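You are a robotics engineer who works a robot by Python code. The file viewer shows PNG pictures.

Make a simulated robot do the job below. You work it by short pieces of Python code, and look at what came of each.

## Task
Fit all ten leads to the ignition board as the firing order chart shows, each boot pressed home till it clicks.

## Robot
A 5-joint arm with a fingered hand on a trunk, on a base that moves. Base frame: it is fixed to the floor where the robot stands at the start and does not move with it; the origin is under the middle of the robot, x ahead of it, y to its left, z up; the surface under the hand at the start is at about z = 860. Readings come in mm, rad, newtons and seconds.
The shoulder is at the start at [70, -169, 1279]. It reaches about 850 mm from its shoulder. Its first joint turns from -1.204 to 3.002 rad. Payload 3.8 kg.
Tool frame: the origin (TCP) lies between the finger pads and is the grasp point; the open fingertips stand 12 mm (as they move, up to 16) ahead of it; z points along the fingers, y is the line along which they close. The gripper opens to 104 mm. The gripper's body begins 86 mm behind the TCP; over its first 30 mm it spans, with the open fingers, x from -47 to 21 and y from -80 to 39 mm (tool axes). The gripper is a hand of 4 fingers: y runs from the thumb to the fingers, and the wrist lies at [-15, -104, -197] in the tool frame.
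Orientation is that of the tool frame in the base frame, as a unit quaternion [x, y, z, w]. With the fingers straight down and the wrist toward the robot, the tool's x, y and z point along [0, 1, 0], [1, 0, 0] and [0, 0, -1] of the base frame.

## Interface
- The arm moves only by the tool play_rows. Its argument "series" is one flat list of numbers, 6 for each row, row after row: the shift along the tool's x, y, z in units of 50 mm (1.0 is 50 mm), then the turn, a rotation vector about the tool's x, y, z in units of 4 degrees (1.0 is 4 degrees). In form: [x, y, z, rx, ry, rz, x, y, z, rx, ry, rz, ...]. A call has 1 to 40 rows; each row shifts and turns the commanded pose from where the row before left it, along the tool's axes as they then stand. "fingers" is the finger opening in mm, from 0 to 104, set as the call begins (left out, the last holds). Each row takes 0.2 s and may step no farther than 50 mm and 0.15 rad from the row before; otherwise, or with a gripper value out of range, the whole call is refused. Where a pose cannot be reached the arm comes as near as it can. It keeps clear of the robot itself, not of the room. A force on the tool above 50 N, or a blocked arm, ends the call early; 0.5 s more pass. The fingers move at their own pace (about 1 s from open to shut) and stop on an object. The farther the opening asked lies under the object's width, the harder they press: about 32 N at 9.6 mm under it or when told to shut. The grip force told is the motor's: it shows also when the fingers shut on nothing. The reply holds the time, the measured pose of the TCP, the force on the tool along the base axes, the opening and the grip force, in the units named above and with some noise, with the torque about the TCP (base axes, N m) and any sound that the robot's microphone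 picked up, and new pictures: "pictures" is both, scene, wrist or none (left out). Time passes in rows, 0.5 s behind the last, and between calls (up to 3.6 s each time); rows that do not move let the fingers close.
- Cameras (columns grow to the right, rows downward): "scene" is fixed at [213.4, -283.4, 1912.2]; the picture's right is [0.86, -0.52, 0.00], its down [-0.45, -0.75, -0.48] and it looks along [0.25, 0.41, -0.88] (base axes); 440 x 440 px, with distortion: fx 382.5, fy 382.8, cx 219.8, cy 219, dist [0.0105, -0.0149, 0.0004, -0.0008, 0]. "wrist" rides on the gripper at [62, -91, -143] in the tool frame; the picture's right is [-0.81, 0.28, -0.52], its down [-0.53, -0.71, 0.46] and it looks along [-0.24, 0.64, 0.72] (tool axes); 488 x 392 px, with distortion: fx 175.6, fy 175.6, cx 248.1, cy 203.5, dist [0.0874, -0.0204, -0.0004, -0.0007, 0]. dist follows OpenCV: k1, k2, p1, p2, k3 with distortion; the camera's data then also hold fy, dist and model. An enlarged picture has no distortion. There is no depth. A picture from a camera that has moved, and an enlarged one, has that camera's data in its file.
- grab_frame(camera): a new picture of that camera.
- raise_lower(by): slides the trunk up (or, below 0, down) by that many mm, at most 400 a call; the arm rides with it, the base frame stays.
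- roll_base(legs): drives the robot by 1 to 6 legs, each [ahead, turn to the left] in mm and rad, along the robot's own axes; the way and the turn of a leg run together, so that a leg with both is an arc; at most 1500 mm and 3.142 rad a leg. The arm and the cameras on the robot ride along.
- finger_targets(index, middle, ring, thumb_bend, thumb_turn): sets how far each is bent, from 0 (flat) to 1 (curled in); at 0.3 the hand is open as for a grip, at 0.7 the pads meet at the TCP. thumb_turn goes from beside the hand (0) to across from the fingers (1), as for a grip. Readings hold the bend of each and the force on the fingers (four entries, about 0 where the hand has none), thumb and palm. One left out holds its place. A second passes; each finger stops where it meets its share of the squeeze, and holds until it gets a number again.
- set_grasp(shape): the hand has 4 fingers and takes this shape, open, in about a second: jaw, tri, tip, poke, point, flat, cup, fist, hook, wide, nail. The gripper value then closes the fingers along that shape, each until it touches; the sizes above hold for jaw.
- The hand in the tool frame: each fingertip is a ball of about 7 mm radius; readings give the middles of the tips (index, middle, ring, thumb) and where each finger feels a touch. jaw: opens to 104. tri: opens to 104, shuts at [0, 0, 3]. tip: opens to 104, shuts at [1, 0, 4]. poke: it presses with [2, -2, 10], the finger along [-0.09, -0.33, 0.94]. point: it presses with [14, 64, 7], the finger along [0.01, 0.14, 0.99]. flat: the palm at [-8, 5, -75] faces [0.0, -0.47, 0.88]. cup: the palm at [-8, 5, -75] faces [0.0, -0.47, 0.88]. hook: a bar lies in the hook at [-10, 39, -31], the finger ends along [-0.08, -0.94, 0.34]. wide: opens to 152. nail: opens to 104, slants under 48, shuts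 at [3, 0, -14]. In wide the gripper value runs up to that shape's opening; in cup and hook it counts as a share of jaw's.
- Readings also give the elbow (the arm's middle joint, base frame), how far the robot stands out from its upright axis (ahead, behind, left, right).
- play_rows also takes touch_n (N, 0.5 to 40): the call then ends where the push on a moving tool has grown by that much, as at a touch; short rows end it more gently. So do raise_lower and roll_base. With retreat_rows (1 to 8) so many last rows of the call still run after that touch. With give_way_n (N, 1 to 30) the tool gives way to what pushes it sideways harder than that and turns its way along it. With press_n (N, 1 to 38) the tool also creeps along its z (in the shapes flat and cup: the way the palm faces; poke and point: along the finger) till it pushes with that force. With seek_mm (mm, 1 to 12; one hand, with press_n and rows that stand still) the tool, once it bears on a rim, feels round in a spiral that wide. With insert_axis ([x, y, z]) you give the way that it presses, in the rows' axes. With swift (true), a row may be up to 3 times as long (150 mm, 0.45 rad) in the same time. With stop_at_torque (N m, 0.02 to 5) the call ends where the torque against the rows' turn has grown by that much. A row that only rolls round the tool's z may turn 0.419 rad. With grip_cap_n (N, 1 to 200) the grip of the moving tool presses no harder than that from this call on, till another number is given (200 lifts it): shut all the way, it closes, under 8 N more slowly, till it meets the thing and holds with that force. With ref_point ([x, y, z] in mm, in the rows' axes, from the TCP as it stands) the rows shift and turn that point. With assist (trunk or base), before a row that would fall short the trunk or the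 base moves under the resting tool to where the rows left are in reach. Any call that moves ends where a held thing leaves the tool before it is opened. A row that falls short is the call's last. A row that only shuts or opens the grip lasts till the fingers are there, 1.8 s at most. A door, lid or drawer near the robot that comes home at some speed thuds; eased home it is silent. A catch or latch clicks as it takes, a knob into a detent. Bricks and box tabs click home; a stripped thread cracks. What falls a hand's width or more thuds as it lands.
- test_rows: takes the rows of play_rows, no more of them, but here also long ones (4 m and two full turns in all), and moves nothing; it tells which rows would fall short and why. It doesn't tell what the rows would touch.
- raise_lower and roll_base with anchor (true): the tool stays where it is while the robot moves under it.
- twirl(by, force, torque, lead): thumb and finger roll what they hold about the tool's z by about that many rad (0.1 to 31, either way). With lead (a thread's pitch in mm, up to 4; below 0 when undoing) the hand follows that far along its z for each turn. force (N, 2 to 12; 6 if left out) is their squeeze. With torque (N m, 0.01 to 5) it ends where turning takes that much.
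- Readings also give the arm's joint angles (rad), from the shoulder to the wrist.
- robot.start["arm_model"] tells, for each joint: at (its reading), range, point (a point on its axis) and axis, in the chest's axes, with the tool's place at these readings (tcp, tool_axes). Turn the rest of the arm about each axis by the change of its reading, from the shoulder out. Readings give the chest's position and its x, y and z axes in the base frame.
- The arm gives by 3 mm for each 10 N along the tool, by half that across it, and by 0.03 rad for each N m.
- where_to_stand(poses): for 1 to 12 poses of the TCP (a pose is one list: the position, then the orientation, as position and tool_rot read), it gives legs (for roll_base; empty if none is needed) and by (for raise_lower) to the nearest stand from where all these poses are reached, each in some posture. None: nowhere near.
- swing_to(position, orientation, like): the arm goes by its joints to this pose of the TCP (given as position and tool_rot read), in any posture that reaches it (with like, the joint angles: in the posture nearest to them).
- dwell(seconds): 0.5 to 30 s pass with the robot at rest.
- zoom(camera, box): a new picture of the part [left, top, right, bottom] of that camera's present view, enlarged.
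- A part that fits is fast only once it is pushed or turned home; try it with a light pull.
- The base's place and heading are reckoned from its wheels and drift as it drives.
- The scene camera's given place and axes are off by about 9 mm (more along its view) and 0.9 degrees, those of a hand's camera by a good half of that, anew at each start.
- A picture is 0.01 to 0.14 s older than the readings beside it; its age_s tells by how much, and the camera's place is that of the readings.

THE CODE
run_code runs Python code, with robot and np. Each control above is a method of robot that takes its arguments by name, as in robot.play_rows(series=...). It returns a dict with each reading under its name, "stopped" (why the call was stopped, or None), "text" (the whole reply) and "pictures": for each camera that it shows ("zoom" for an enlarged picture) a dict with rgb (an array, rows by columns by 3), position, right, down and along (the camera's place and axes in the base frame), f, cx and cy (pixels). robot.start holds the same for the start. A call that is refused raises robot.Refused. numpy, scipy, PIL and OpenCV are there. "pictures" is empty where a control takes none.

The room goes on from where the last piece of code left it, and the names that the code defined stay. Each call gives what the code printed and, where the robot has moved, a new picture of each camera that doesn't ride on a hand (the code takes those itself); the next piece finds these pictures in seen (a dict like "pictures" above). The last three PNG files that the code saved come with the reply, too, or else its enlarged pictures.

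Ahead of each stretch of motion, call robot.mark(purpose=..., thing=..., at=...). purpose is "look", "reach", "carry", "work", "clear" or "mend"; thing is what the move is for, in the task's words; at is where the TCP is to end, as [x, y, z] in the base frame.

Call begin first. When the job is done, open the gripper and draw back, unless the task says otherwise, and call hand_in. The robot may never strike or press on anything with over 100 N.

Request:
begin()

```text
The code runs in /workdir/runs/start0.
time_s: 0.0
position: [527.8, -157.3, 1027.6]
tool_rot: [0.709, 0.705, -0.002, 0.001]
wrist_force: [0.1, 0.9, 0.9]
moment: [0.03, 0.0, 0.02]
finger_gap: 103.6
finger_force: 0.0
shape: jaw
bend: [0.3, 0.3, 0.3, 0.3, 0.97]
finger forces: [0.0, 0.0, 0.1, 0.0, 0.1, 0.0]
fingertips: [[5.5, 58.3, 3.3], [-10.6, 59.0, 4.0], [-28.1, 58.6, 0.2], [0.2, -59.1, 1.6]]
joint angles: [0.492, 0.005, 0.0, 2.133, 0.0, -1.979, 0.0]
elbow: [257.6, -170.4, 995.3]
trunk travel left (down, up): [-731.0, 209.0]
robot x, y, heading: [1.8, 2.2, 0.004]
stands out: [603.0, 272.0, 309.0, 309.0]
chest position: [-0.3, 0.4, 1279.0]
chest axes: [[1.0, 0.0, 0.0], [0.0, 1.0, 0.0001], [0.0, -0.0001, 1.0]]
at 0 s; pictures: scene
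```

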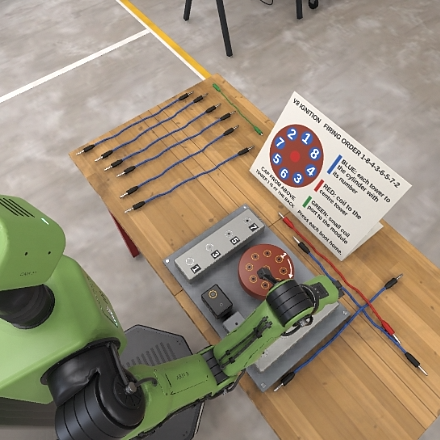

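```python
import numpy as np, json
from PIL import Image
print({k:(v if k not in('pictures',) else list(v.keys())) for k,v in robot.start.items()})
def save(p,name,scale=1):
    im=Image.fromarray(p['rgb'].astype(np.uint8))
    if scale!=1: im=im.resize((int(im.width*scale),int(im.height*scale)),Image.LANCZOS)
    im.save(name)
r=robot.zoom(camera='scene',box=[240,85,420,265]); p=r['pictures']['zoom']; print({k:v for k,v in p.items() if k!='rgb'},p['rgb'].shape); save(p,'a.png',2)
r=robot.zoom(camera='scene',box=[155,195,355,395]); p=r['pictures']['zoom']; save(p,'b.png',2)
r=robot.grab_frame(camera='wrist'); p=r['pictures']['wrist']; save(p,'c.png',2);print({k:v for k,v in p.items() if k!='rgb'})
```

```text
{'stopped': None, 'text': 'time_s: 0.0\nposition: [527.8, -157.3, 1027.6]\ntool_rot: [0.709, 0.705, -0.002, 0.001]\nwrist_force: [0.1, 0.9, 0.9]\nmoment: [0.03, 0.0, 0.02]\nfinger_gap: 103.6\nfinger_force: 0.0\nshape: jaw\nbend: [0.3, 0.3, 0.3, 0.3, 0.97]\nfinger forces: [0.0, 0.0, 0.1, 0.0, 0.1, 0.0]\nfingertips: [[5.5, 58.3, 3.3], [-10.6, 59.0, 4.0], [-28.1, 58.6, 0.2], [0.2, -59.1, 1.6]]\njoint angles: [0.492, 0.005, 0.0, 2.133, 0.0, -1.979, 0.0]\nelbow: [257.6, -170.4, 995.3]\ntrunk travel left (down, up): [-731.0, 209.0]\nrobot x, y, heading: [1.8, 2.2, 0.004]\nstands out: [603.0, 272.0, 309.0, 309.0]\nchest position: [-0.3, 0.4, 1279.0]\nchest axes: [[1.0, 0.0, 0.0], [0.0, 1.0, 0.0001], [0.0, -0.0001, 1.0]]', 'time_s': 0.0, 'position': [527.8, -157.3, 1027.6], 'tool_rot': [0.709, 0.705, -0.002, 0.001], 'wrist_force': [0.1, 0.9, 0.9], 'moment': [0.03, 0.0, 0.02], 'finger_gap': 103.6, 'finger_force': 0.0, 'shape': 'jaw', 'bend': [0.3, 0.3, 0.3, 0.3, 0.97], 'finger forces': [0.0, 0.0, 0.1, 0.0, 0.1, 0.0], 'fingertips': [[5.5, 58.3, 3.3], [-10.6, 59.0, 4.0], [-28.1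, 58.6, 0.2], [0.2, -59.1, 1.6]], 'joint angles': [0.492, 0.005, 0.0, 2.133, 0.0, -1.979, 0.0], 'elbow': [257.6, -170.4, 995.3], 'trunk travel left (down, up)': [-731.0, 209.0], 'robot x, y, heading': [1.8, 2.2, 0.004], 'stands out': [603.0, 272.0, 309.0, 309.0], 'chest position': [-0.3, 0.4, 1279.0], 'chest axes': [[1.0, 0.0, 0.0], [0.0, 1.0, 0.0001], [0.0, -0.0001, 1.0]], 'pictures': ['scene', 'wrist'], 'arm_model': {'at': [0.49218, 0.00506, 0.0, 2.13332, 0.0, -1.97955, 0.0007], 'range': [[-1.15192, 2.96706], [-0.40143, 2.56563], [0.0, 0.0], [0.03491, 2.51327], [0.0, 0.0], [-2.00713, 2.00713], [-3.00197, 3.00197]], 'point': [[69.9, -100.3, 0.1], [69.9, -169.4, 0.1], [118.1, -170.0, -89.7], [256.5, -171.2, -285.1], [327.1, -171.1, -220.8], [422.2, -170.5, -53.2], [455.3, -170.8, -97.1]], 'axis': [[0.0, -1.0, 0.0001], [-0.8813, -0.0001, -0.4726], [0.0, 0.0, 0.0], [-0.0024, -1.0, 0.0046], [0.0, 0.0, 0.0], [-0.0024, -1.0, 0.0046], [0.6019, -0.0052, -0.7985]], 'slides': [False, False, False, False, False, False, False], 'tcp': [526.7, -156.7, -250.5], 'tool_axes': [[0.003, 1.0, -0.0042], [1.0, -0.003, 0.0002], [0.0001, -0.0042, -1.0]]}}
{'position': array([ 213.4, -283.4, 1912.2]), 'right': array([ 0.8556, -0.5177,  0.    ]), 'down': array([-0.4541, -0.7505, -0.4801]), 'along': array([ 0.2485,  0.4108, -0.8772]), 'f': 935.2, 'cx': -49.6, 'cy': 327.3, 'age_s': 0.035} (440, 440, 3)
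{'position': array([ 435.5,  -93.4, 1172.6]), 'right': array([ 0.2727, -0.8091,  0.5206]), 'down': array([-0.7149, -0.5325, -0.4532]), 'along': array([ 0.6439, -0.2485, -0.7236]), 'f': 175.6, 'cx': 248.1, 'cy': 203.5, 'fy': 175.6, 'dist': array([ 0.0874, -0.0204, -0.0004, -0.0007,  0.    ]), 'model': 'radial', 'age_s': 0.046}
at 0 s; pictures: a.png, b.png, c.png
```

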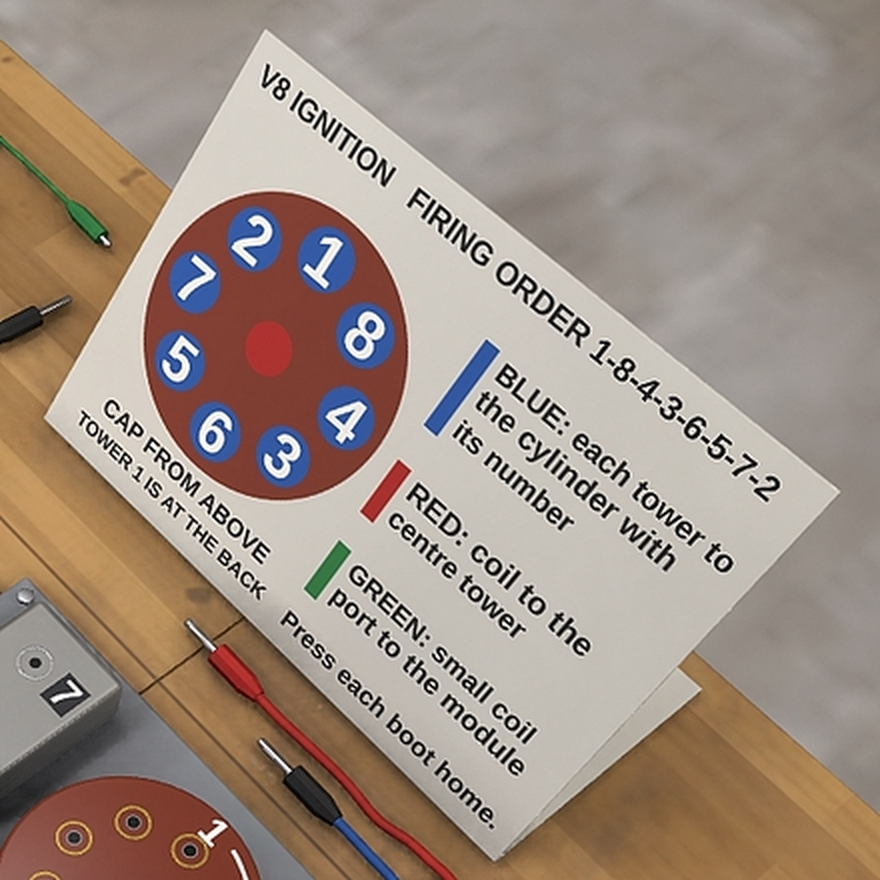

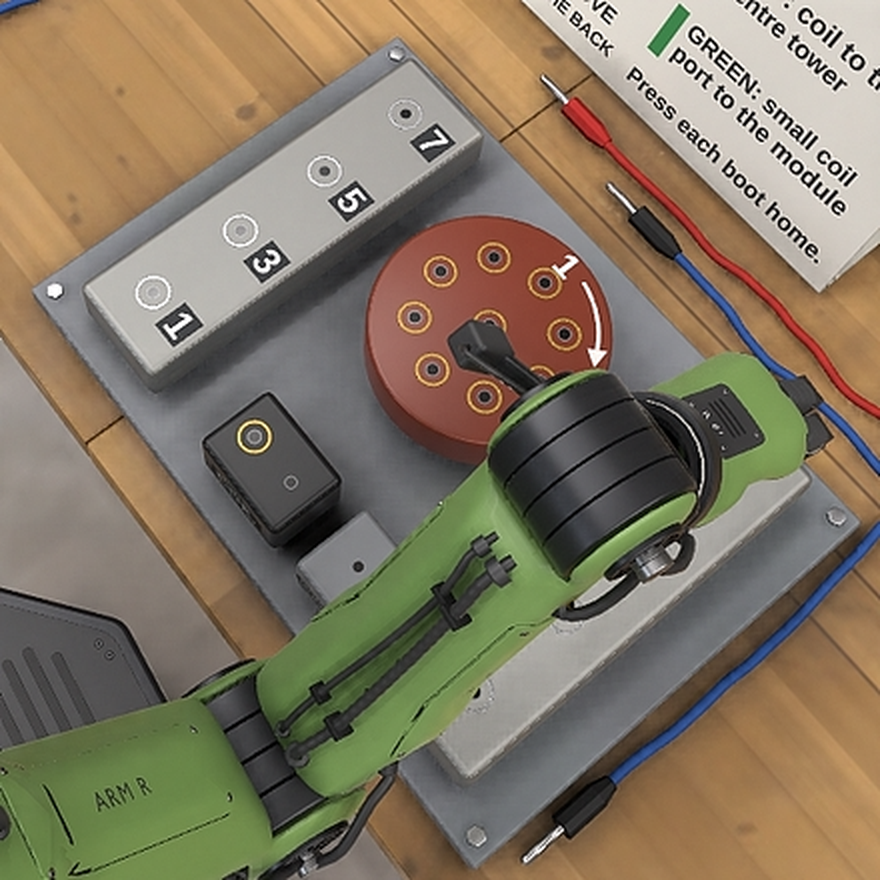

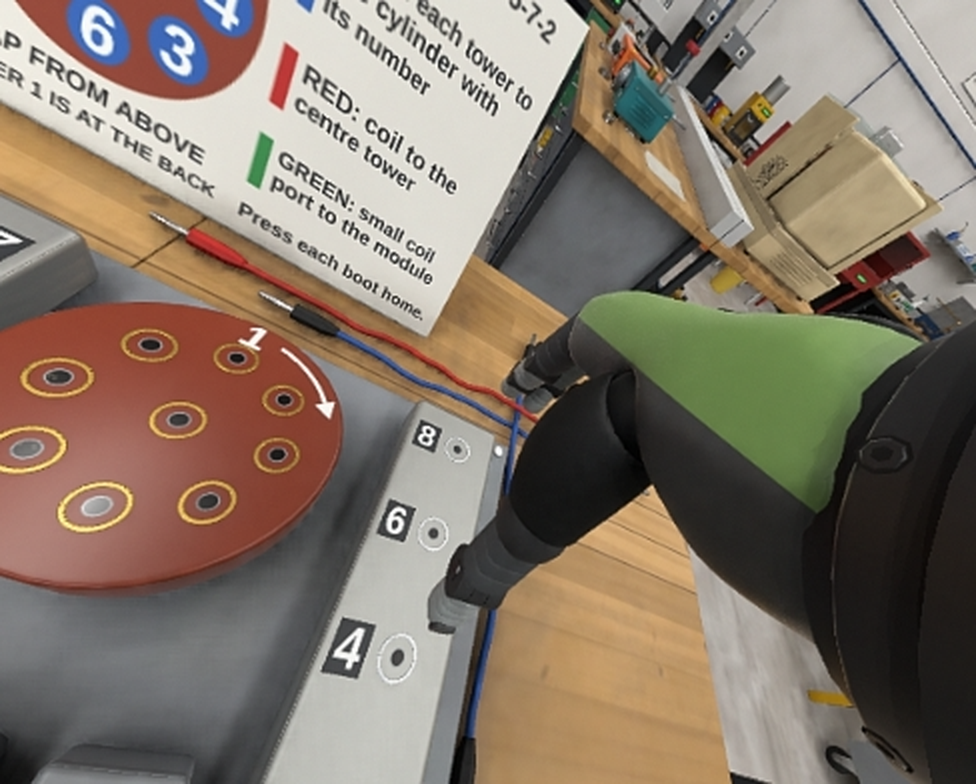

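```python
Z={}
def zoom(cam,box,name=None,scale=2):
    r=robot.zoom(camera=cam,box=list(box)); p=r['pictures']['zoom']
    if name: save(p,name,scale); Z[name]=p
    return p
zoom('scene',[70,70,270,270],'a.png',2)
zoom('scene',[260,200,440,400],'b.png',2)
zoom('scene',[70,135,150,215],'c.png',2)
```

```text
at 0 s; pictures: a.png, b.png, c.png
```

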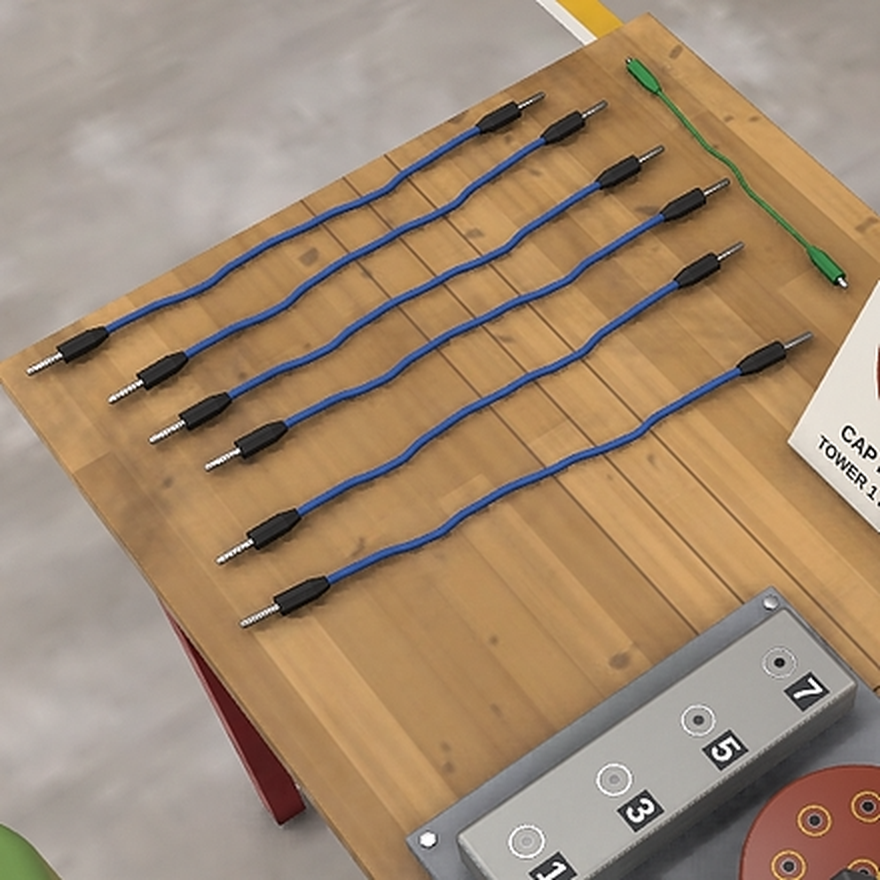

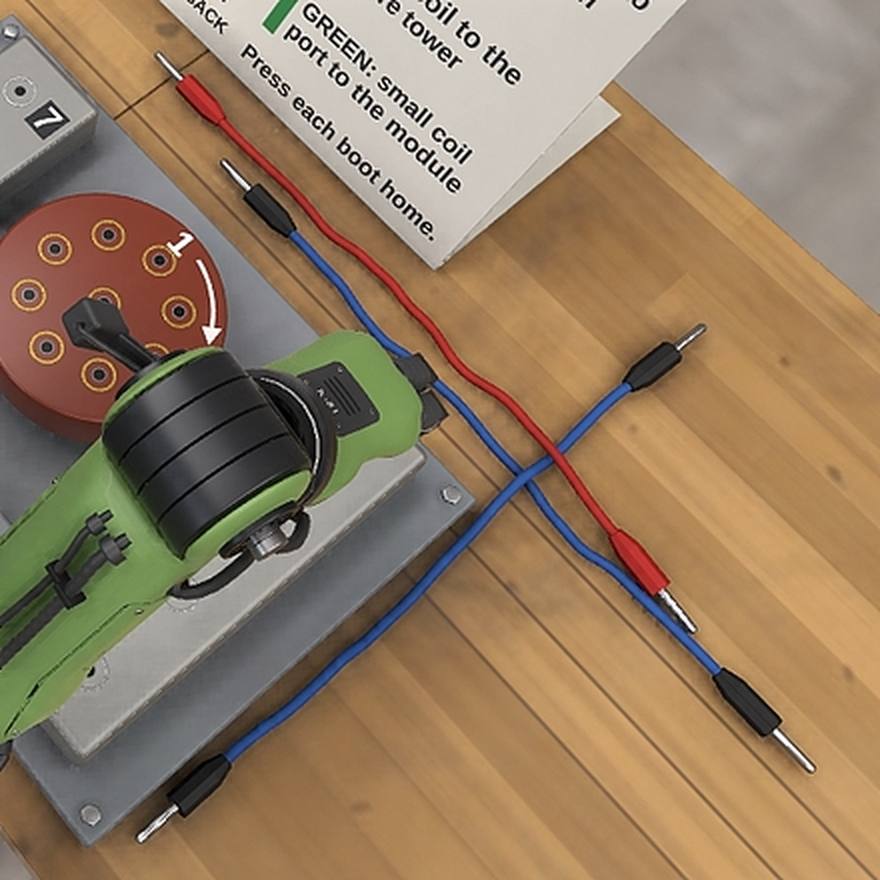

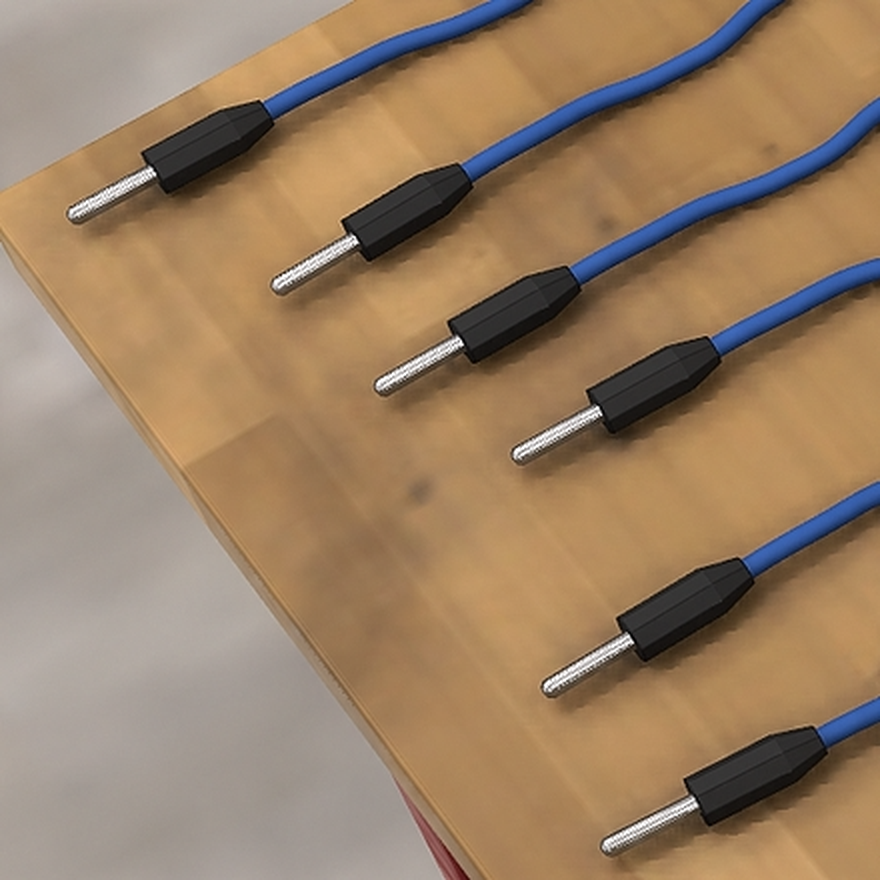

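```python
import cv2
def ray(p,u,v):
    if 'dist' in p and p['dist'] is not None:
        K=np.array([[p['f'],0,p['cx']],[0,p.get('fy',p['f']),p['cy']],[0,0,1.]])
        xy=cv2.undistortPoints(np.array([[[u,v]]],float),K,np.array(p['dist'],float))[0,0]
    else: xy=((u-p['cx'])/p['f'],(v-p['cy'])/p['f'])
    d=np.array(p['right'])*xy[0]+np.array(p['down'])*xy[1]+np.array(p['along'])
    return np.array(p['position'],float),d/np.linalg.norm(d)
def onz(p,u,v,z):
    o,d=ray(p,u,v); return o+d*(z-o[2])/d[2]
Z0=dict(Z)
p=zoom('scene',[230,235,303,308],'a.png',2); Z0['cap']=p
p=zoom('wrist',[0,120,190,310],'b.png',2); Z0['wcap']=p; print(p['rgb'].shape,{k:v for k,v in p.items() if k!='rgb'})
p=zoom('wrist',[140,180,320,360],'c.png',2); Z0['wbank']=p
```

```text
(392, 488, 3) {'position': array([ 435.5,  -93.4, 1172.6]), 'right': array([ 0.2727, -0.8091,  0.5206]), 'down': array([-0.7149, -0.5325, -0.4532]), 'along': array([ 0.6439, -0.2485, -0.7236]), 'f': 373.2, 'cx': 504.0, 'cy': 172.7, 'age_s': 0.046}
at 0 s; pictures: a.png, b.png, c.png
```

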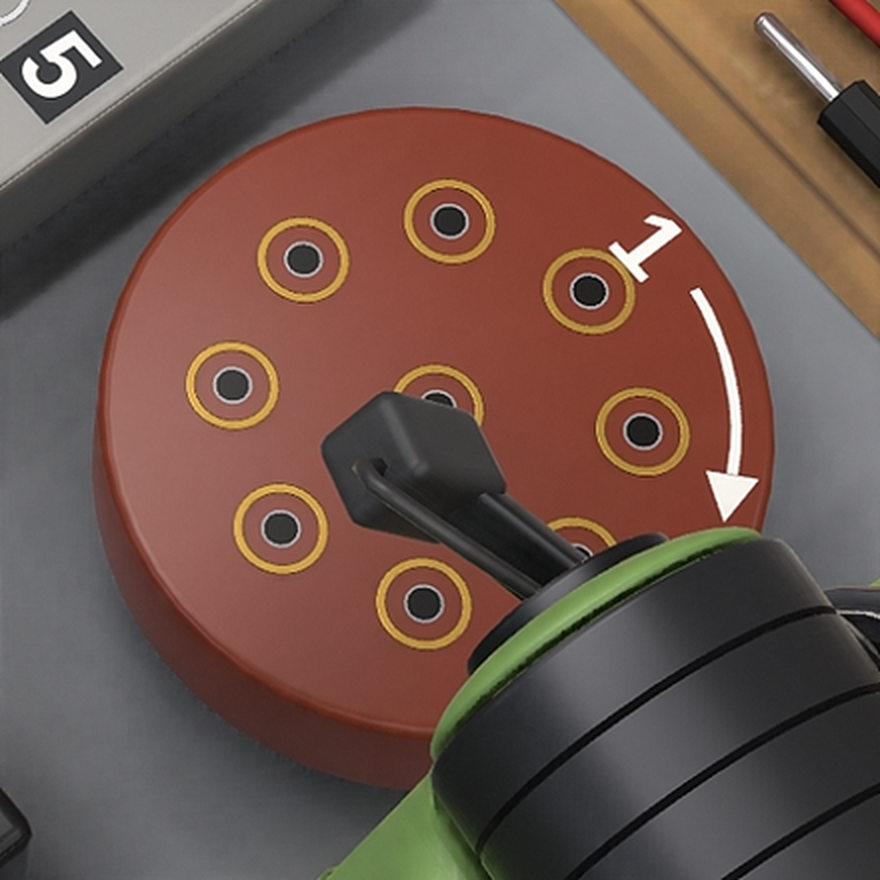

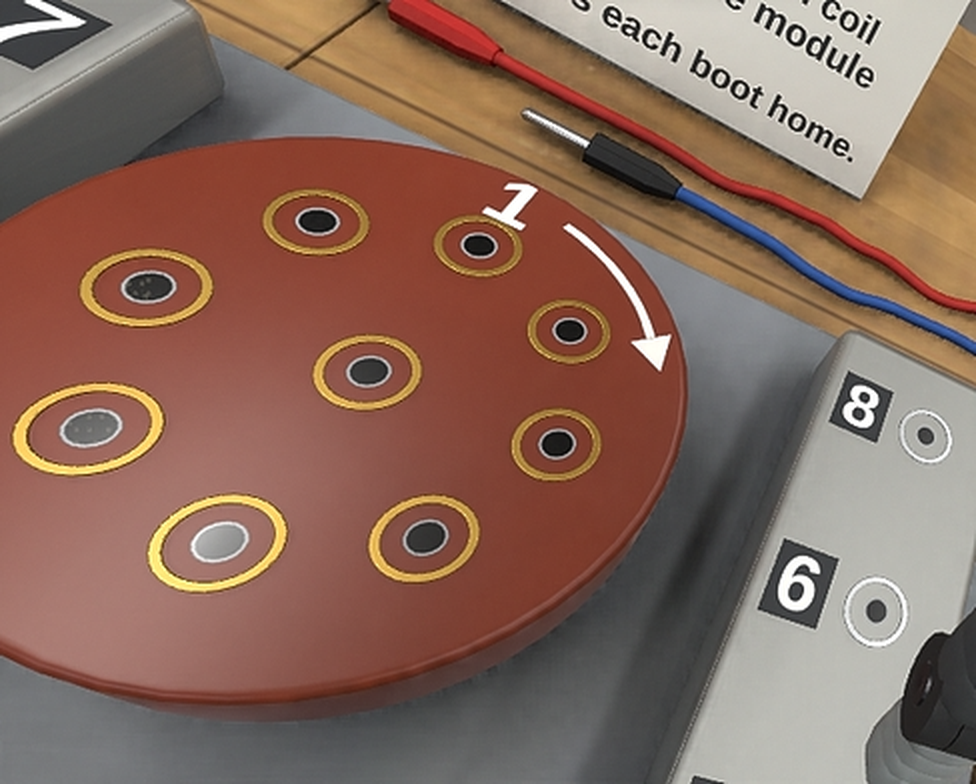

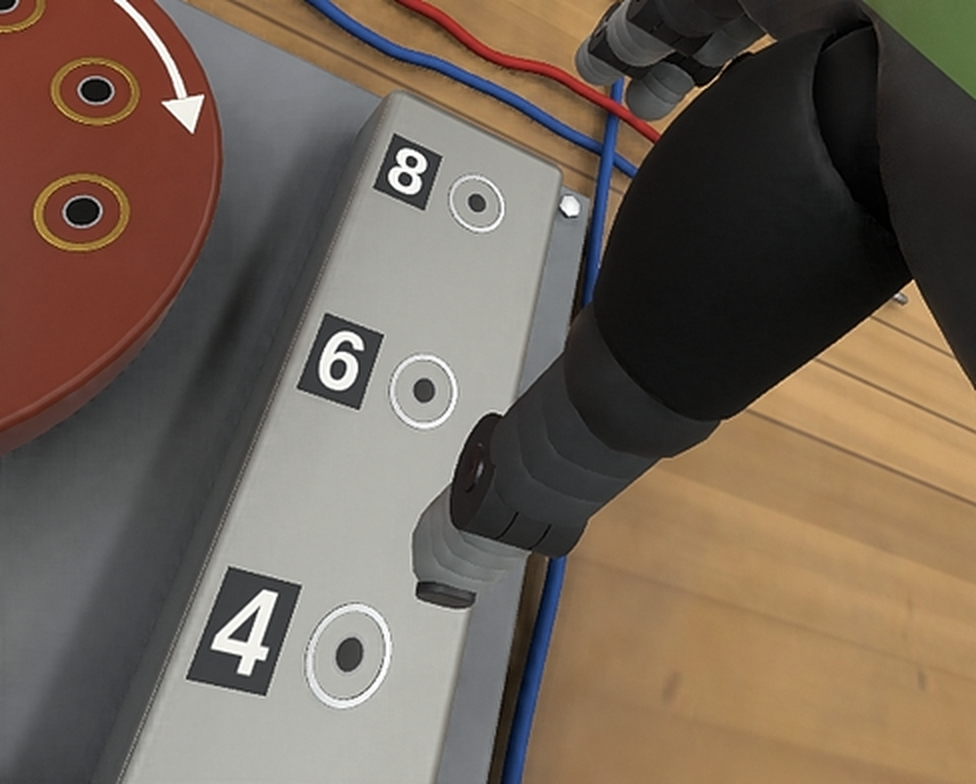

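```python
def px(X,Y,s=2): return (X+0.5)/s-0.5,(Y+0.5)/s-0.5
def tri(rays):
    A=np.zeros((3,3));b=np.zeros(3)
    for o,d in rays:
        M=np.eye(3)-np.outer(d,d);A+=M;b+=M@o
    x=np.linalg.solve(A,b)
    return x,[np.linalg.norm((np.eye(3)-np.outer(d,d))@(x-o)) for o,d in rays]
np.set_printoptions(precision=2,suppress=True,linewidth=160)
sc={'t1':(589,291),'t2':(449,221),'t7':(303,259),'t5':(232,385),'t6':(280,528),'t3':(423,603),'t8':(642,431)}
wr={'t1':(478,245),'t2':(316,221),'t7':(148,287),'t5':(91,427),'t6':(219,542),'t3':(425,538),'t8':(569,331),'t4':(556,443),'tc':(368,372)}
for k in sc:
    x,e=tri([ray(Z0['cap'],*px(*sc[k])),ray(Z0['wcap'],*px(*wr[k]))]); print(k,x,np.round(e,1))
x,e=tri([ray(Z0['cap'],*px(765,20)),ray(Z0['wcap'],*px(525,114))]); print('pin tip',x,e)
print('left leads z=866')
for a,b in [((28,372),(543,95)),((110,402),(606,103)),((150,441),(663,148)),((206,468),(729,181)),((218,561),(743,245)),((242,624),(811,335)),((631,60),(845,286))]:
    A=onz(Z0['a.png'],*px(*a),866);B=onz(Z0['a.png'],*px(*b),866);print(A,B,np.linalg.norm(A-B))
print('right')
for a,b in [((158,54),(694,630)),((223,162),(813,770)),((139,839),(704,326))]:
    A=onz(Z0['b.png'],*px(*a),866);B=onz(Z0['b.png'],*px(*b),866);print(A,B,np.linalg.norm(A-B))
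print('table corners',onz(Z0['a.png'],*px(0,362),860),onz(Z0['a.png'],*px(648,12),860),onz(Z0['a.png'],*px(370,878),860))
print('chart',onz(Z0['a.png'],*px(790,440),860),onz(Z0['b.png'],*px(438,267),860),onz(Z0['b.png'],*px(620,116),860))
print('board',onz(Z0['a.png'],*px(406,838),866),onz(Z0['a.png'],*px(772,587),866),onz(Z0['b.png'],*px(474,500),866),onz(Z0['b.png'],*px(87,845),866))
for n,q in [('1',(526,841)),('3',(614,779)),('5',(698,720)),('7',(779,662))]: print(n,onz(Z0['a.png'],*px(*q),900))
```

```text
t1 [549.56 -19.46 964.85] [7.4 7.4]
t2 [520.87  -2.85 995.56] [5.7 5.7]
t7 [ 487.26   -0.78 1009.28] [2.7 2.7]
t5 [ 460.1   -18.42 1017.52] [0.9 0.9]
t6 [ 451.44  -47.34 1022.93] [4.4 4.4]
t3 [478.4  -59.75 967.51] [7.3 7.3]
t8 [568.67 -35.84 897.41] [6.6 6.6]
pin tip [663.32  43.19 873.06] [np.float64(7.756682670688552), np.float64(7.756682670688554)]
left leads z=866
[219.46 677.07 866.  ] [710.21 731.89 866.  ] 493.8078796289746
[263.   616.77 866.  ] [752.   695.37 866.  ] 495.2787292652451
[274.88 566.49 866.  ] [766.58 624.62 866.  ] 495.1236968978323
[301.18 521.44 866.  ] [794.28 563.8  866.  ] 494.92166359643056
[275.1  440.86 866.  ] [766.4  498.34 866.  ] 494.6475809508066
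[268.06 383.19 866.  ] [762.03 391.67 866.  ] 494.0511616049606
[797.22 729.27 866.  ] [813.25 419.3  866.  ] 310.39194027101064
right
[680.59 131.84 866.  ] [ 724.78 -360.62  866.  ] 494.44003179435714
[669.14  38.5  866.  ] [ 727.9  -454.18  866.  ] 496.17667356878115
[ 373.2  -282.28  866.  ] [ 867.73 -221.44  866.  ] 498.25791572602714
table corners [204.24 703.35 860.  ] [844.85 779.65 860.  ] [260.27 164.91 860.  ]
chart [694.7  318.65 860.  ] [748.53 -97.74 860.  ] [932.42 -75.28 860.  ]
board [293.29 175.42 866.  ] [609.13 212.88 866.  ] [ 663.27 -231.7   866.  ] [ 346.17 -269.57  866.  ]
1 [356.05 118.53 900.  ]
3 [426.92 126.95 900.  ]
5 [497.1  135.18 900.  ]
7 [567.78 144.14 900.  ]
at 0 s; pictures: none, as the robot has not moved
```

```python
import time,os
print(os.cpu_count())
ks=list(sc)
for h in [890,900,910,920,930]:
    A=np.array([onz(Z0['cap'],*px(*sc[k]),h) for k in ks]);B=np.array([onz(Z0['wcap'],*px(*wr[k]),h) for k in ks])
    a=A-A.mean(0);b=B-B.mean(0)
    print(h,np.sqrt((a**2).sum(1).mean()),np.sqrt((b**2).sum(1).mean()),A.mean(0),B.mean(0))
for k in wr: print(k,onz(Z0['wcap'],*px(*wr[k]),910))
for k in sc: print(k,onz(Z0['cap'],*px(*sc[k]),910))
p=zoom('scene',[115,190,155,230],'a.png',2)
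p=zoom('scene',[90,200,250,360],'b.png',2)
p=zoom('scene',[235,108,275,148],'c.png',2)
```

```text
2
890 47.835254966594164 57.57418204801462 [531.61  -4.16 890.  ] [526.32  16.7  890.  ]
900 47.36729121227414 55.53687907391643 [528.5  -6.9 900. ] [523.11  12.8  900.  ]
910 46.899327457954115 53.49957609981825 [525.38  -9.63 910.  ] [519.89   8.9  910.  ]
920 46.43136370363407 51.46227312572006 [522.27 -12.36 920.  ] [516.68   5.01 920.  ]
930 45.96339994931405 49.424970151621864 [519.16 -15.09 930.  ] [513.47   1.11 930.  ]
t1 [574.57   7.98 910.  ]
t2 [554.06  43.91 910.  ]
t7 [514.18  54.68 910.  ]
t5 [478.44  34.52 910.  ]
t6 [467.09  -5.31 910.  ]
t3 [487.45 -41.4  910.  ]
t8 [563.47 -32.05 910.  ]
t4 [527.7  -52.09 910.  ]
tc [520.71   1.17 910.  ]
t1 [573.32 -10.78 910.  ]
t2 [555.4  20.9 910. ]
t7 [520.51  30.66 910.  ]
t5 [488.86  12.86 910.  ]
t6 [479.11 -21.93 910.  ]
t3 [496.93 -53.55 910.  ]
t8 [563.55 -45.56 910.  ]
at 0 s; pictures: a.png, b.png, c.png
```

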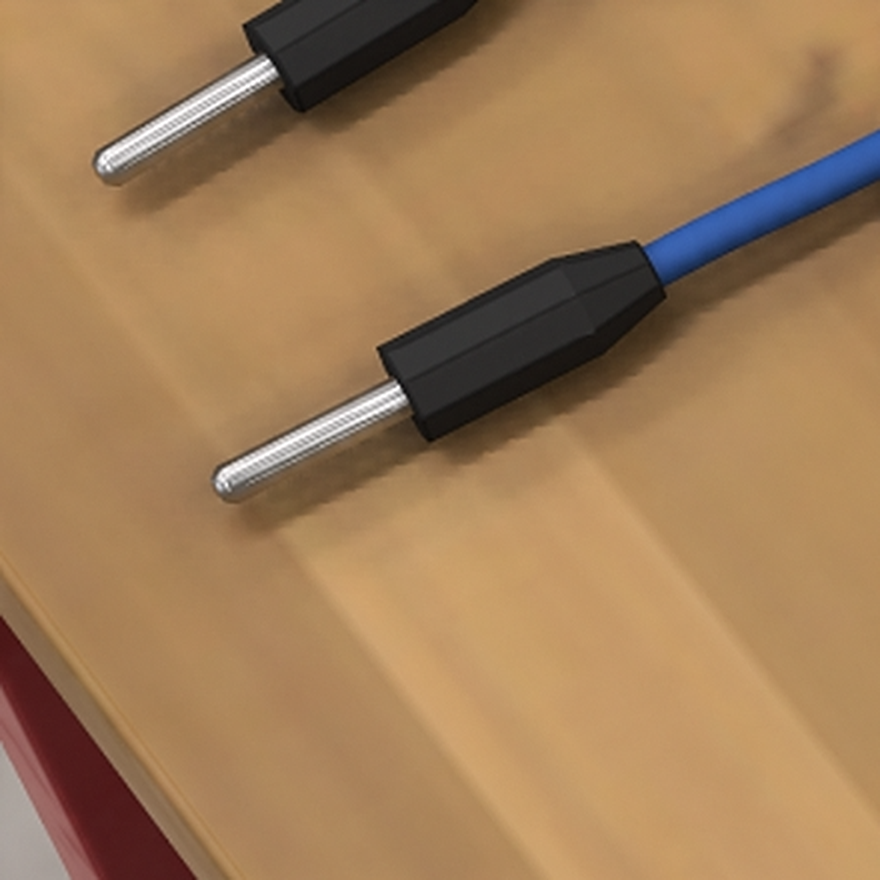

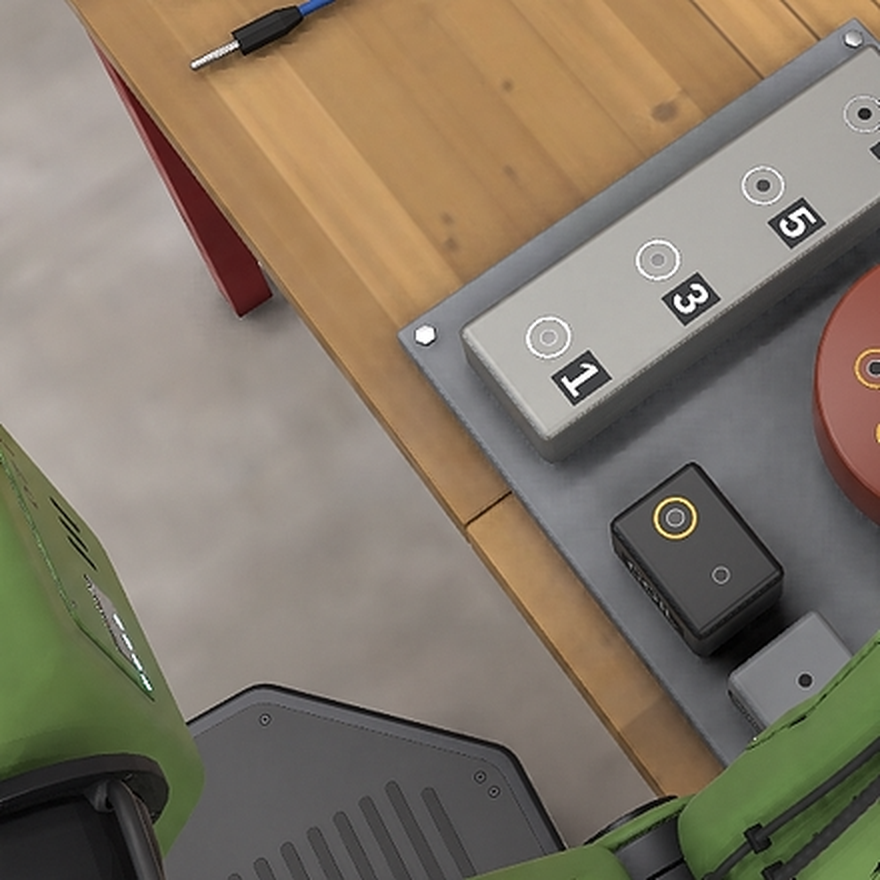

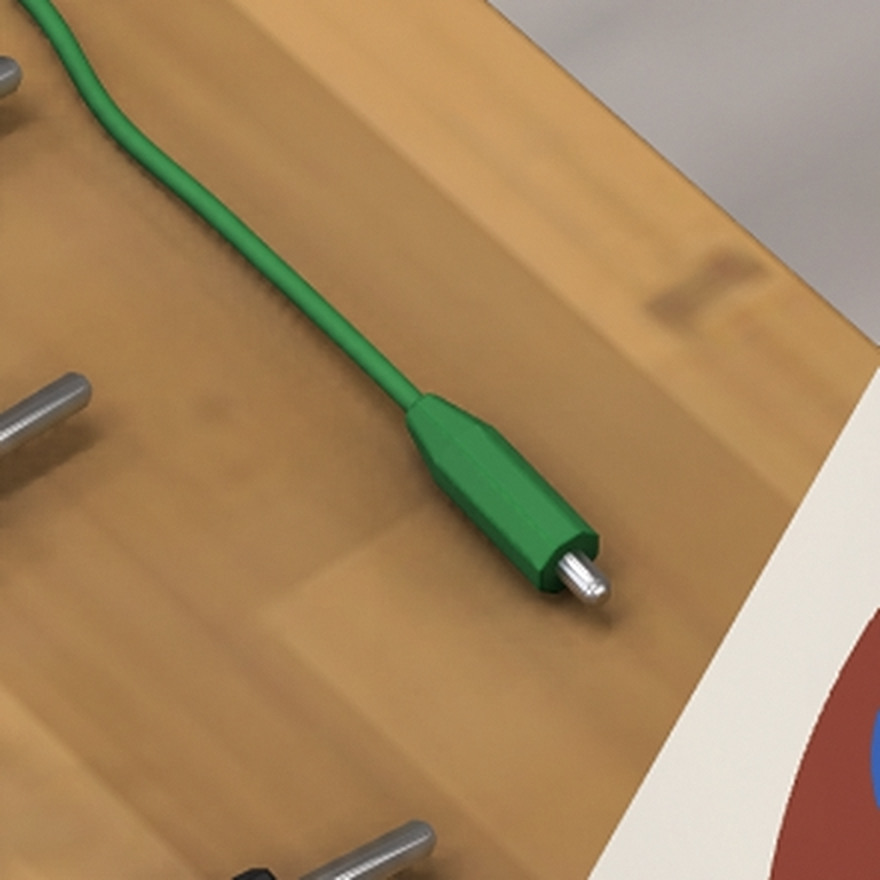

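```python
Z0['plugz']=Z['a.png'];Z0['front']=Z['b.png'];Z0['greenz']=Z['c.png']
P=Z0['plugz']
pts={'tip':(215,490),'face_mid':(405,392),'taper':(580,305),'end':(652,268),'f1':(379,349),'f2':(430,441),'p1':(300,423),'p2':(318,459),'c1':(760,186),'c2':(778,228)}
W={k:onz(P,*px(*v),868) for k,v in pts.items()}
for k in W: print(k,W[k])
def width(P,a,b,z):
    A=onz(P,*px(*a),z);o,d=ray(P,*px(*b));return np.linalg.norm(np.cross(A-o,d))
print('boot w',width(P,(379,349),(430,441),868),'pin',width(P,(300,423),(318,459),868),'cord',width(P,(760,186),(778,228),868))
P=Z0['greenz']
for k,v in {'tip':(603,598),'face':(568,562),'taper':(462,452),'end':(417,402)}.items(): print(k,onz(P,*px(*v),866))
print('green w',width(P,(540,585),(598,532),866),width(P,(560,572),(580,553),866),width(P,(222,250),(238,232),866))
P=Z0['front']
print('leg',onz(P,*px(240,317),0),onz(P,*px(271,297),0))
print('base',[onz(P,*px(*q),200) for q in [(190,720),(262,684),(512,746),(565,850)]])
for z in [900,930,950]: print('coil',z,onz(P,*px(675,517),z),onz(P,*px(721,575),z),onz(P,*px(805,680),z))
p=zoom('wrist',[60,90,180,186],'a.png',2); Z0['wtips']=p
p=zoom('wrist',[0,270,150,391],'b.png',2); Z0['wmod']=p
p=zoom('scene',[265,205,320,260],'c.png',2); Z0['stips']=p
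```

```text
tip [266.48 380.67 868.  ]
face_mid [296.53 381.41 868.  ]
taper [324.31 381.59 868.  ]
end [335.92 381.85 868.  ]
f1 [296.37 389.88 868.  ]
f2 [296.14 372.16 868.  ]
p1 [281.48 384.5  868.  ]
p2 [281.19 377.73 868.  ]
c1 [355.45 386.32 868.  ]
c2 [354.52 378.52 868.  ]
boot w 15.012439151572194 pin 5.7192181954375725 cord 6.601375494348793
tip [814.04 417.73 866.  ]
face [813.45 426.88 866.  ]
taper [811.75 455.09 866.  ]
end [811.41 467.79 866.  ]
green w 12.32924160689339 4.334440528643927 3.870222486713856
leg [234.69 650.03   0.  ] [269.89 653.62  -0.  ]
base [array([ 50.32, 255.94, 200.  ]), array([111.79, 252.06, 200.  ]), array([260.76, 104.88, 200.  ]), array([258.23,  14.18, 200.  ])]
coil 900 [363.38   1.77 900.  ] [367.73 -34.94 900.  ] [375.59 -99.13 900.  ]
coil 930 [358.94  -6.68 930.  ] [363.15 -42.3  930.  ] [ 370.78 -104.59  930.  ]
coil 950 [355.97 -12.32 950.  ] [360.1  -47.21 950.  ] [ 367.58 -108.23  950.  ]
at 0 s; pictures: a.png, b.png, c.png
```

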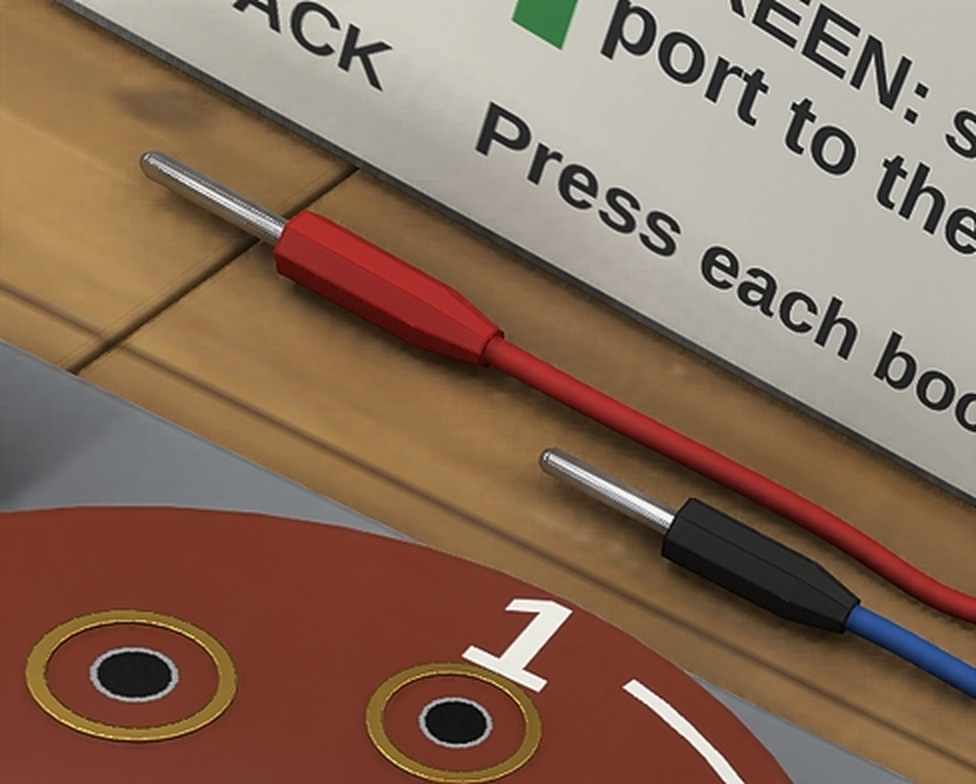

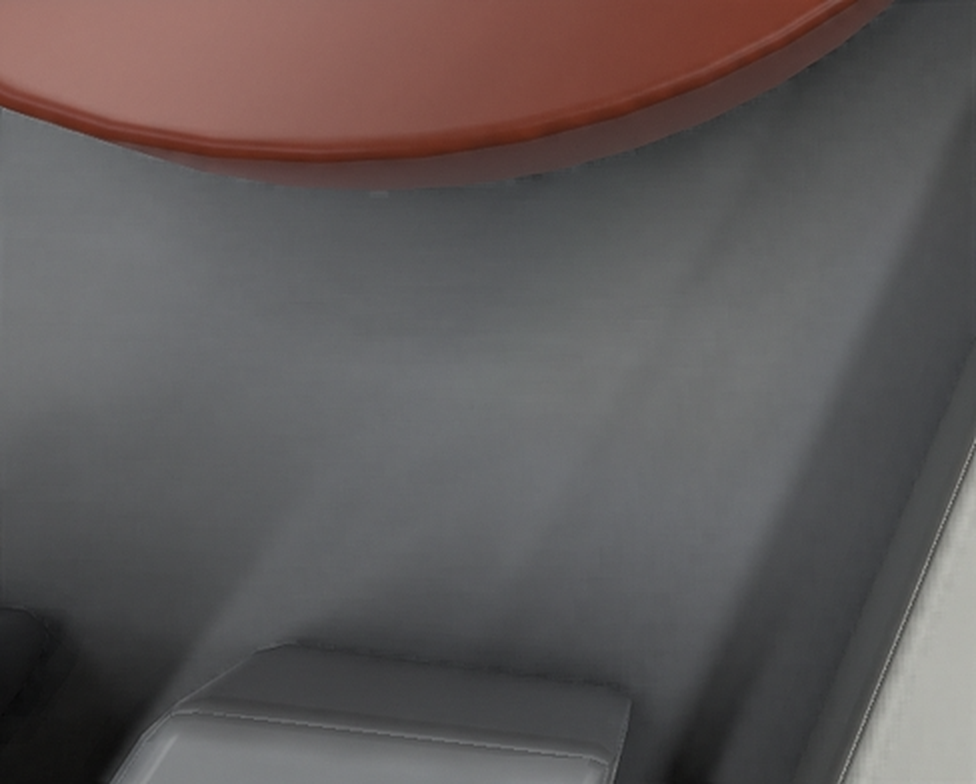

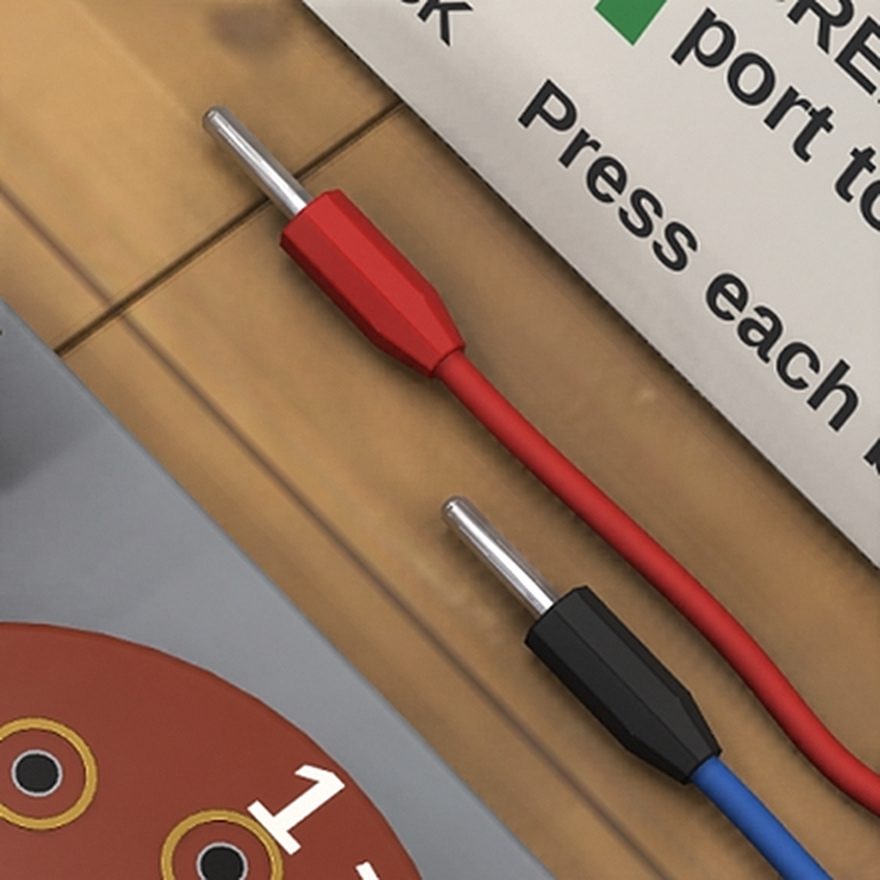

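```python
from scipy.spatial.transform import Rotation as Rot
from scipy.optimize import least_squares
AM=robot.start['arm_model']
JI=[0,1,3,5,6]
Q0=np.array(AM['at'])[JI]; QR=np.array(AM['range'])[JI]
JP=np.array(AM['point'])[JI]; JA=np.array(AM['axis'])[JI]; JA=JA/np.linalg.norm(JA,axis=1)[:,None]
T0=np.array(AM['tcp']); R0=Rot.from_matrix(np.array(AM['tool_axes']).T).as_matrix()
def rod(a,t):
    K=np.array([[0,-a[2],a[1]],[a[2],0,-a[0]],[-a[1],a[0],0]]);return np.eye(3)+np.sin(t)*K+(1-np.cos(t))*K@K
def Rz(t): c,s=np.cos(t),np.sin(t);return np.array([[c,-s,0],[s,c,0],[0,0,1.]])
def fk_chest(q,full=False):
    R=np.eye(3);t=np.zeros(3);pts=[];axs=[]
    for i in range(5):
        pts.append(R@JP[i]+t);axs.append(R@JA[i])
        Ri=rod(JA[i],q[i]-Q0[i]);t=t+R@(JP[i]-Ri@JP[i]);R=R@Ri
    if full: return R@T0+t,R@R0,np.array(pts),np.array(axs)
    return R@T0+t,R@R0
def fk(q,b,full=False):
    # b=(x,y,heading,chest z)
    o=fk_chest(q,full);B=Rz(b[2]);t=np.array([b[0],b[1],b[3]])
    if full: return B@o[0]+t,B@o[1],o[2]@B.T+t,o[3]@B.T
    return B@o[0]+t,B@o[1]
print(fk(Q0,(0,0,0,1279)))
Wt=R0.T@(JP[3]-T0); At=R0.T@JA[4]; print(Wt,At)
# closed form: for a wrist point relative to the shoulder give the arm plane and the azimuth of the roll axis at a given descent
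S=JP[1]; L1=np.linalg.norm(JP[2]-JP[1]);L2=np.linalg.norm(JP[3]-JP[2]);print(L1,L2)
def solve_w(w):
    best=None
    f=lambda x: fk_chest(np.r_[x,0,0],True)[2][3]-S-w
    r=least_squares(f,[0.3,0.3,1.3],bounds=(QR[:3,0],QR[:3,1]))
    return r.x,np.linalg.norm(r.fun)
for drop in [300,400,490]:
  print('drop',drop)
  for fw in [200,300,400,500]:
    row=''
    for lat in [100,50,0,-50,-100,-200,-300]:
        x,e=solve_w(np.array([fw,lat,-drop]))
        if e>1: row+='%18s'%'-';continue
        q6=np.linspace(-2,2,401);a=np.array([fk_chest(np.r_[x,t,0],True)[3][4] for t in q6[::4]])
        el=np.degrees(np.arcsin(-a[:,2]));az=np.degrees(np.arctan2(a[:,1],a[:,0]))
        idx=np.where((el[:-1]-30)*(el[1:]-30)<0)[0]
        row+='%18s'%(' '.join('%d(%.1f)'%(az[i],q6[::4][i]) for i in idx))
    print(fw,row)
```

```text
(array([ 526.7, -156.7, 1028.5]), array([[ 0.,  1.,  0.],
       [ 1., -0., -0.],
       [-0.,  0., -1.]]))
[ -14.94 -104.43 -197.26] [-0.   0.6  0.8]
340.8252338075924 285.01682406482604
drop 300
200                  -           2(-0.7)           0(-0.8)          -2(-0.7)          -5(-0.7)          -7(-0.5)-100(-1.6) -7(-0.2)
300           11(-0.8)           5(-0.8)           0(-0.8)          -5(-0.8)         -11(-0.8)         -22(-0.7)         -35(-0.6)
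400           11(-0.7)           6(-0.7)           0(-0.7)          -6(-0.7)         -11(-0.7)         -24(-0.6)         -37(-0.5)
500           11(-0.5)           5(-0.5)           0(-0.5)          -5(-0.5)         -11(-0.5)         -22(-0.3)                 -
drop 400
200            4(-0.4)           2(-0.4)           0(-0.4)          -2(-0.4)          -4(-0.4)          -9(-0.2)-140(-1.8) -18(-0.1)
300            8(-0.4)           4(-0.4)           0(-0.4)          -4(-0.4)          -8(-0.4)         -17(-0.3)         -29(-0.2)
400           10(-0.3)           5(-0.4)           0(-0.4)          -5(-0.4)         -10(-0.3)         -20(-0.2)                 -
500                  -                 -                 -                 -                 -                 -                 -
drop 490
200            4(-0.0)           2(-0.1)           0(-0.1)          -2(-0.1)          -4(-0.0)-163(-2.0) -11(0.0)-161(-1.7) -23(0.2)
300            7(-0.0)           3(-0.1)           0(-0.1)          -3(-0.1)          -7(-0.0)-173(-2.0) -17(0.1)                 -
400                  -                 -                 -                 -                 -                 -                 -
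500                  -                 -                 -                 -                 -                 -                 -
at 0 s; pictures: none, as the robot has not moved
```

```python
robot.mark(purpose='reach',thing='first blue lead',at=[715,391,867])
r=robot.set_grasp(shape='tip'); print(r['text']); LAST=r
p=zoom('wrist',[190,110,400,330],'a.png',2)
p=zoom('scene',[270,250,360,340],'b.png',2)
```

```text
time_s: 0.9
position: [527.7, -157.3, 1027.6]
tool_rot: [0.709, 0.705, -0.002, 0.001]
wrist_force: [-0.5, 0.9, 0.3]
moment: [-0.03, 0.01, 0.0]
finger_gap: 103.1
finger_force: 0.0
shape: tip
bend: [0.31, 0.9, 0.92, 0.3, 0.97]
finger forces: [0.1, 0.0, 0.1, 0.0, 0.0, 0.1]
fingertips: [[0.5, 57.7, 3.1], [-8.5, -4.4, -41.4], [-25.1, -6.3, -50.4], [0.2, -59.1, 1.6]]
joint angles: [0.492, 0.005, 0.0, 2.133, 0.0, -1.979, 0.002]
elbow: [253.2, -169.5, 995.8]
trunk travel left (down, up): [-731.0, 209.0]
robot x, y, heading: [1.8, 2.2, 0.004]
stands out: [594.0, 272.0, 309.0, 309.0]
chest position: [-0.3, 0.4, 1279.0]
chest axes: [[1.0, 0.0, 0.0], [0.0, 1.0, 0.0001], [0.0, -0.0001, 1.0]]
at 1 s; pictures: scene, a.png, b.png
```

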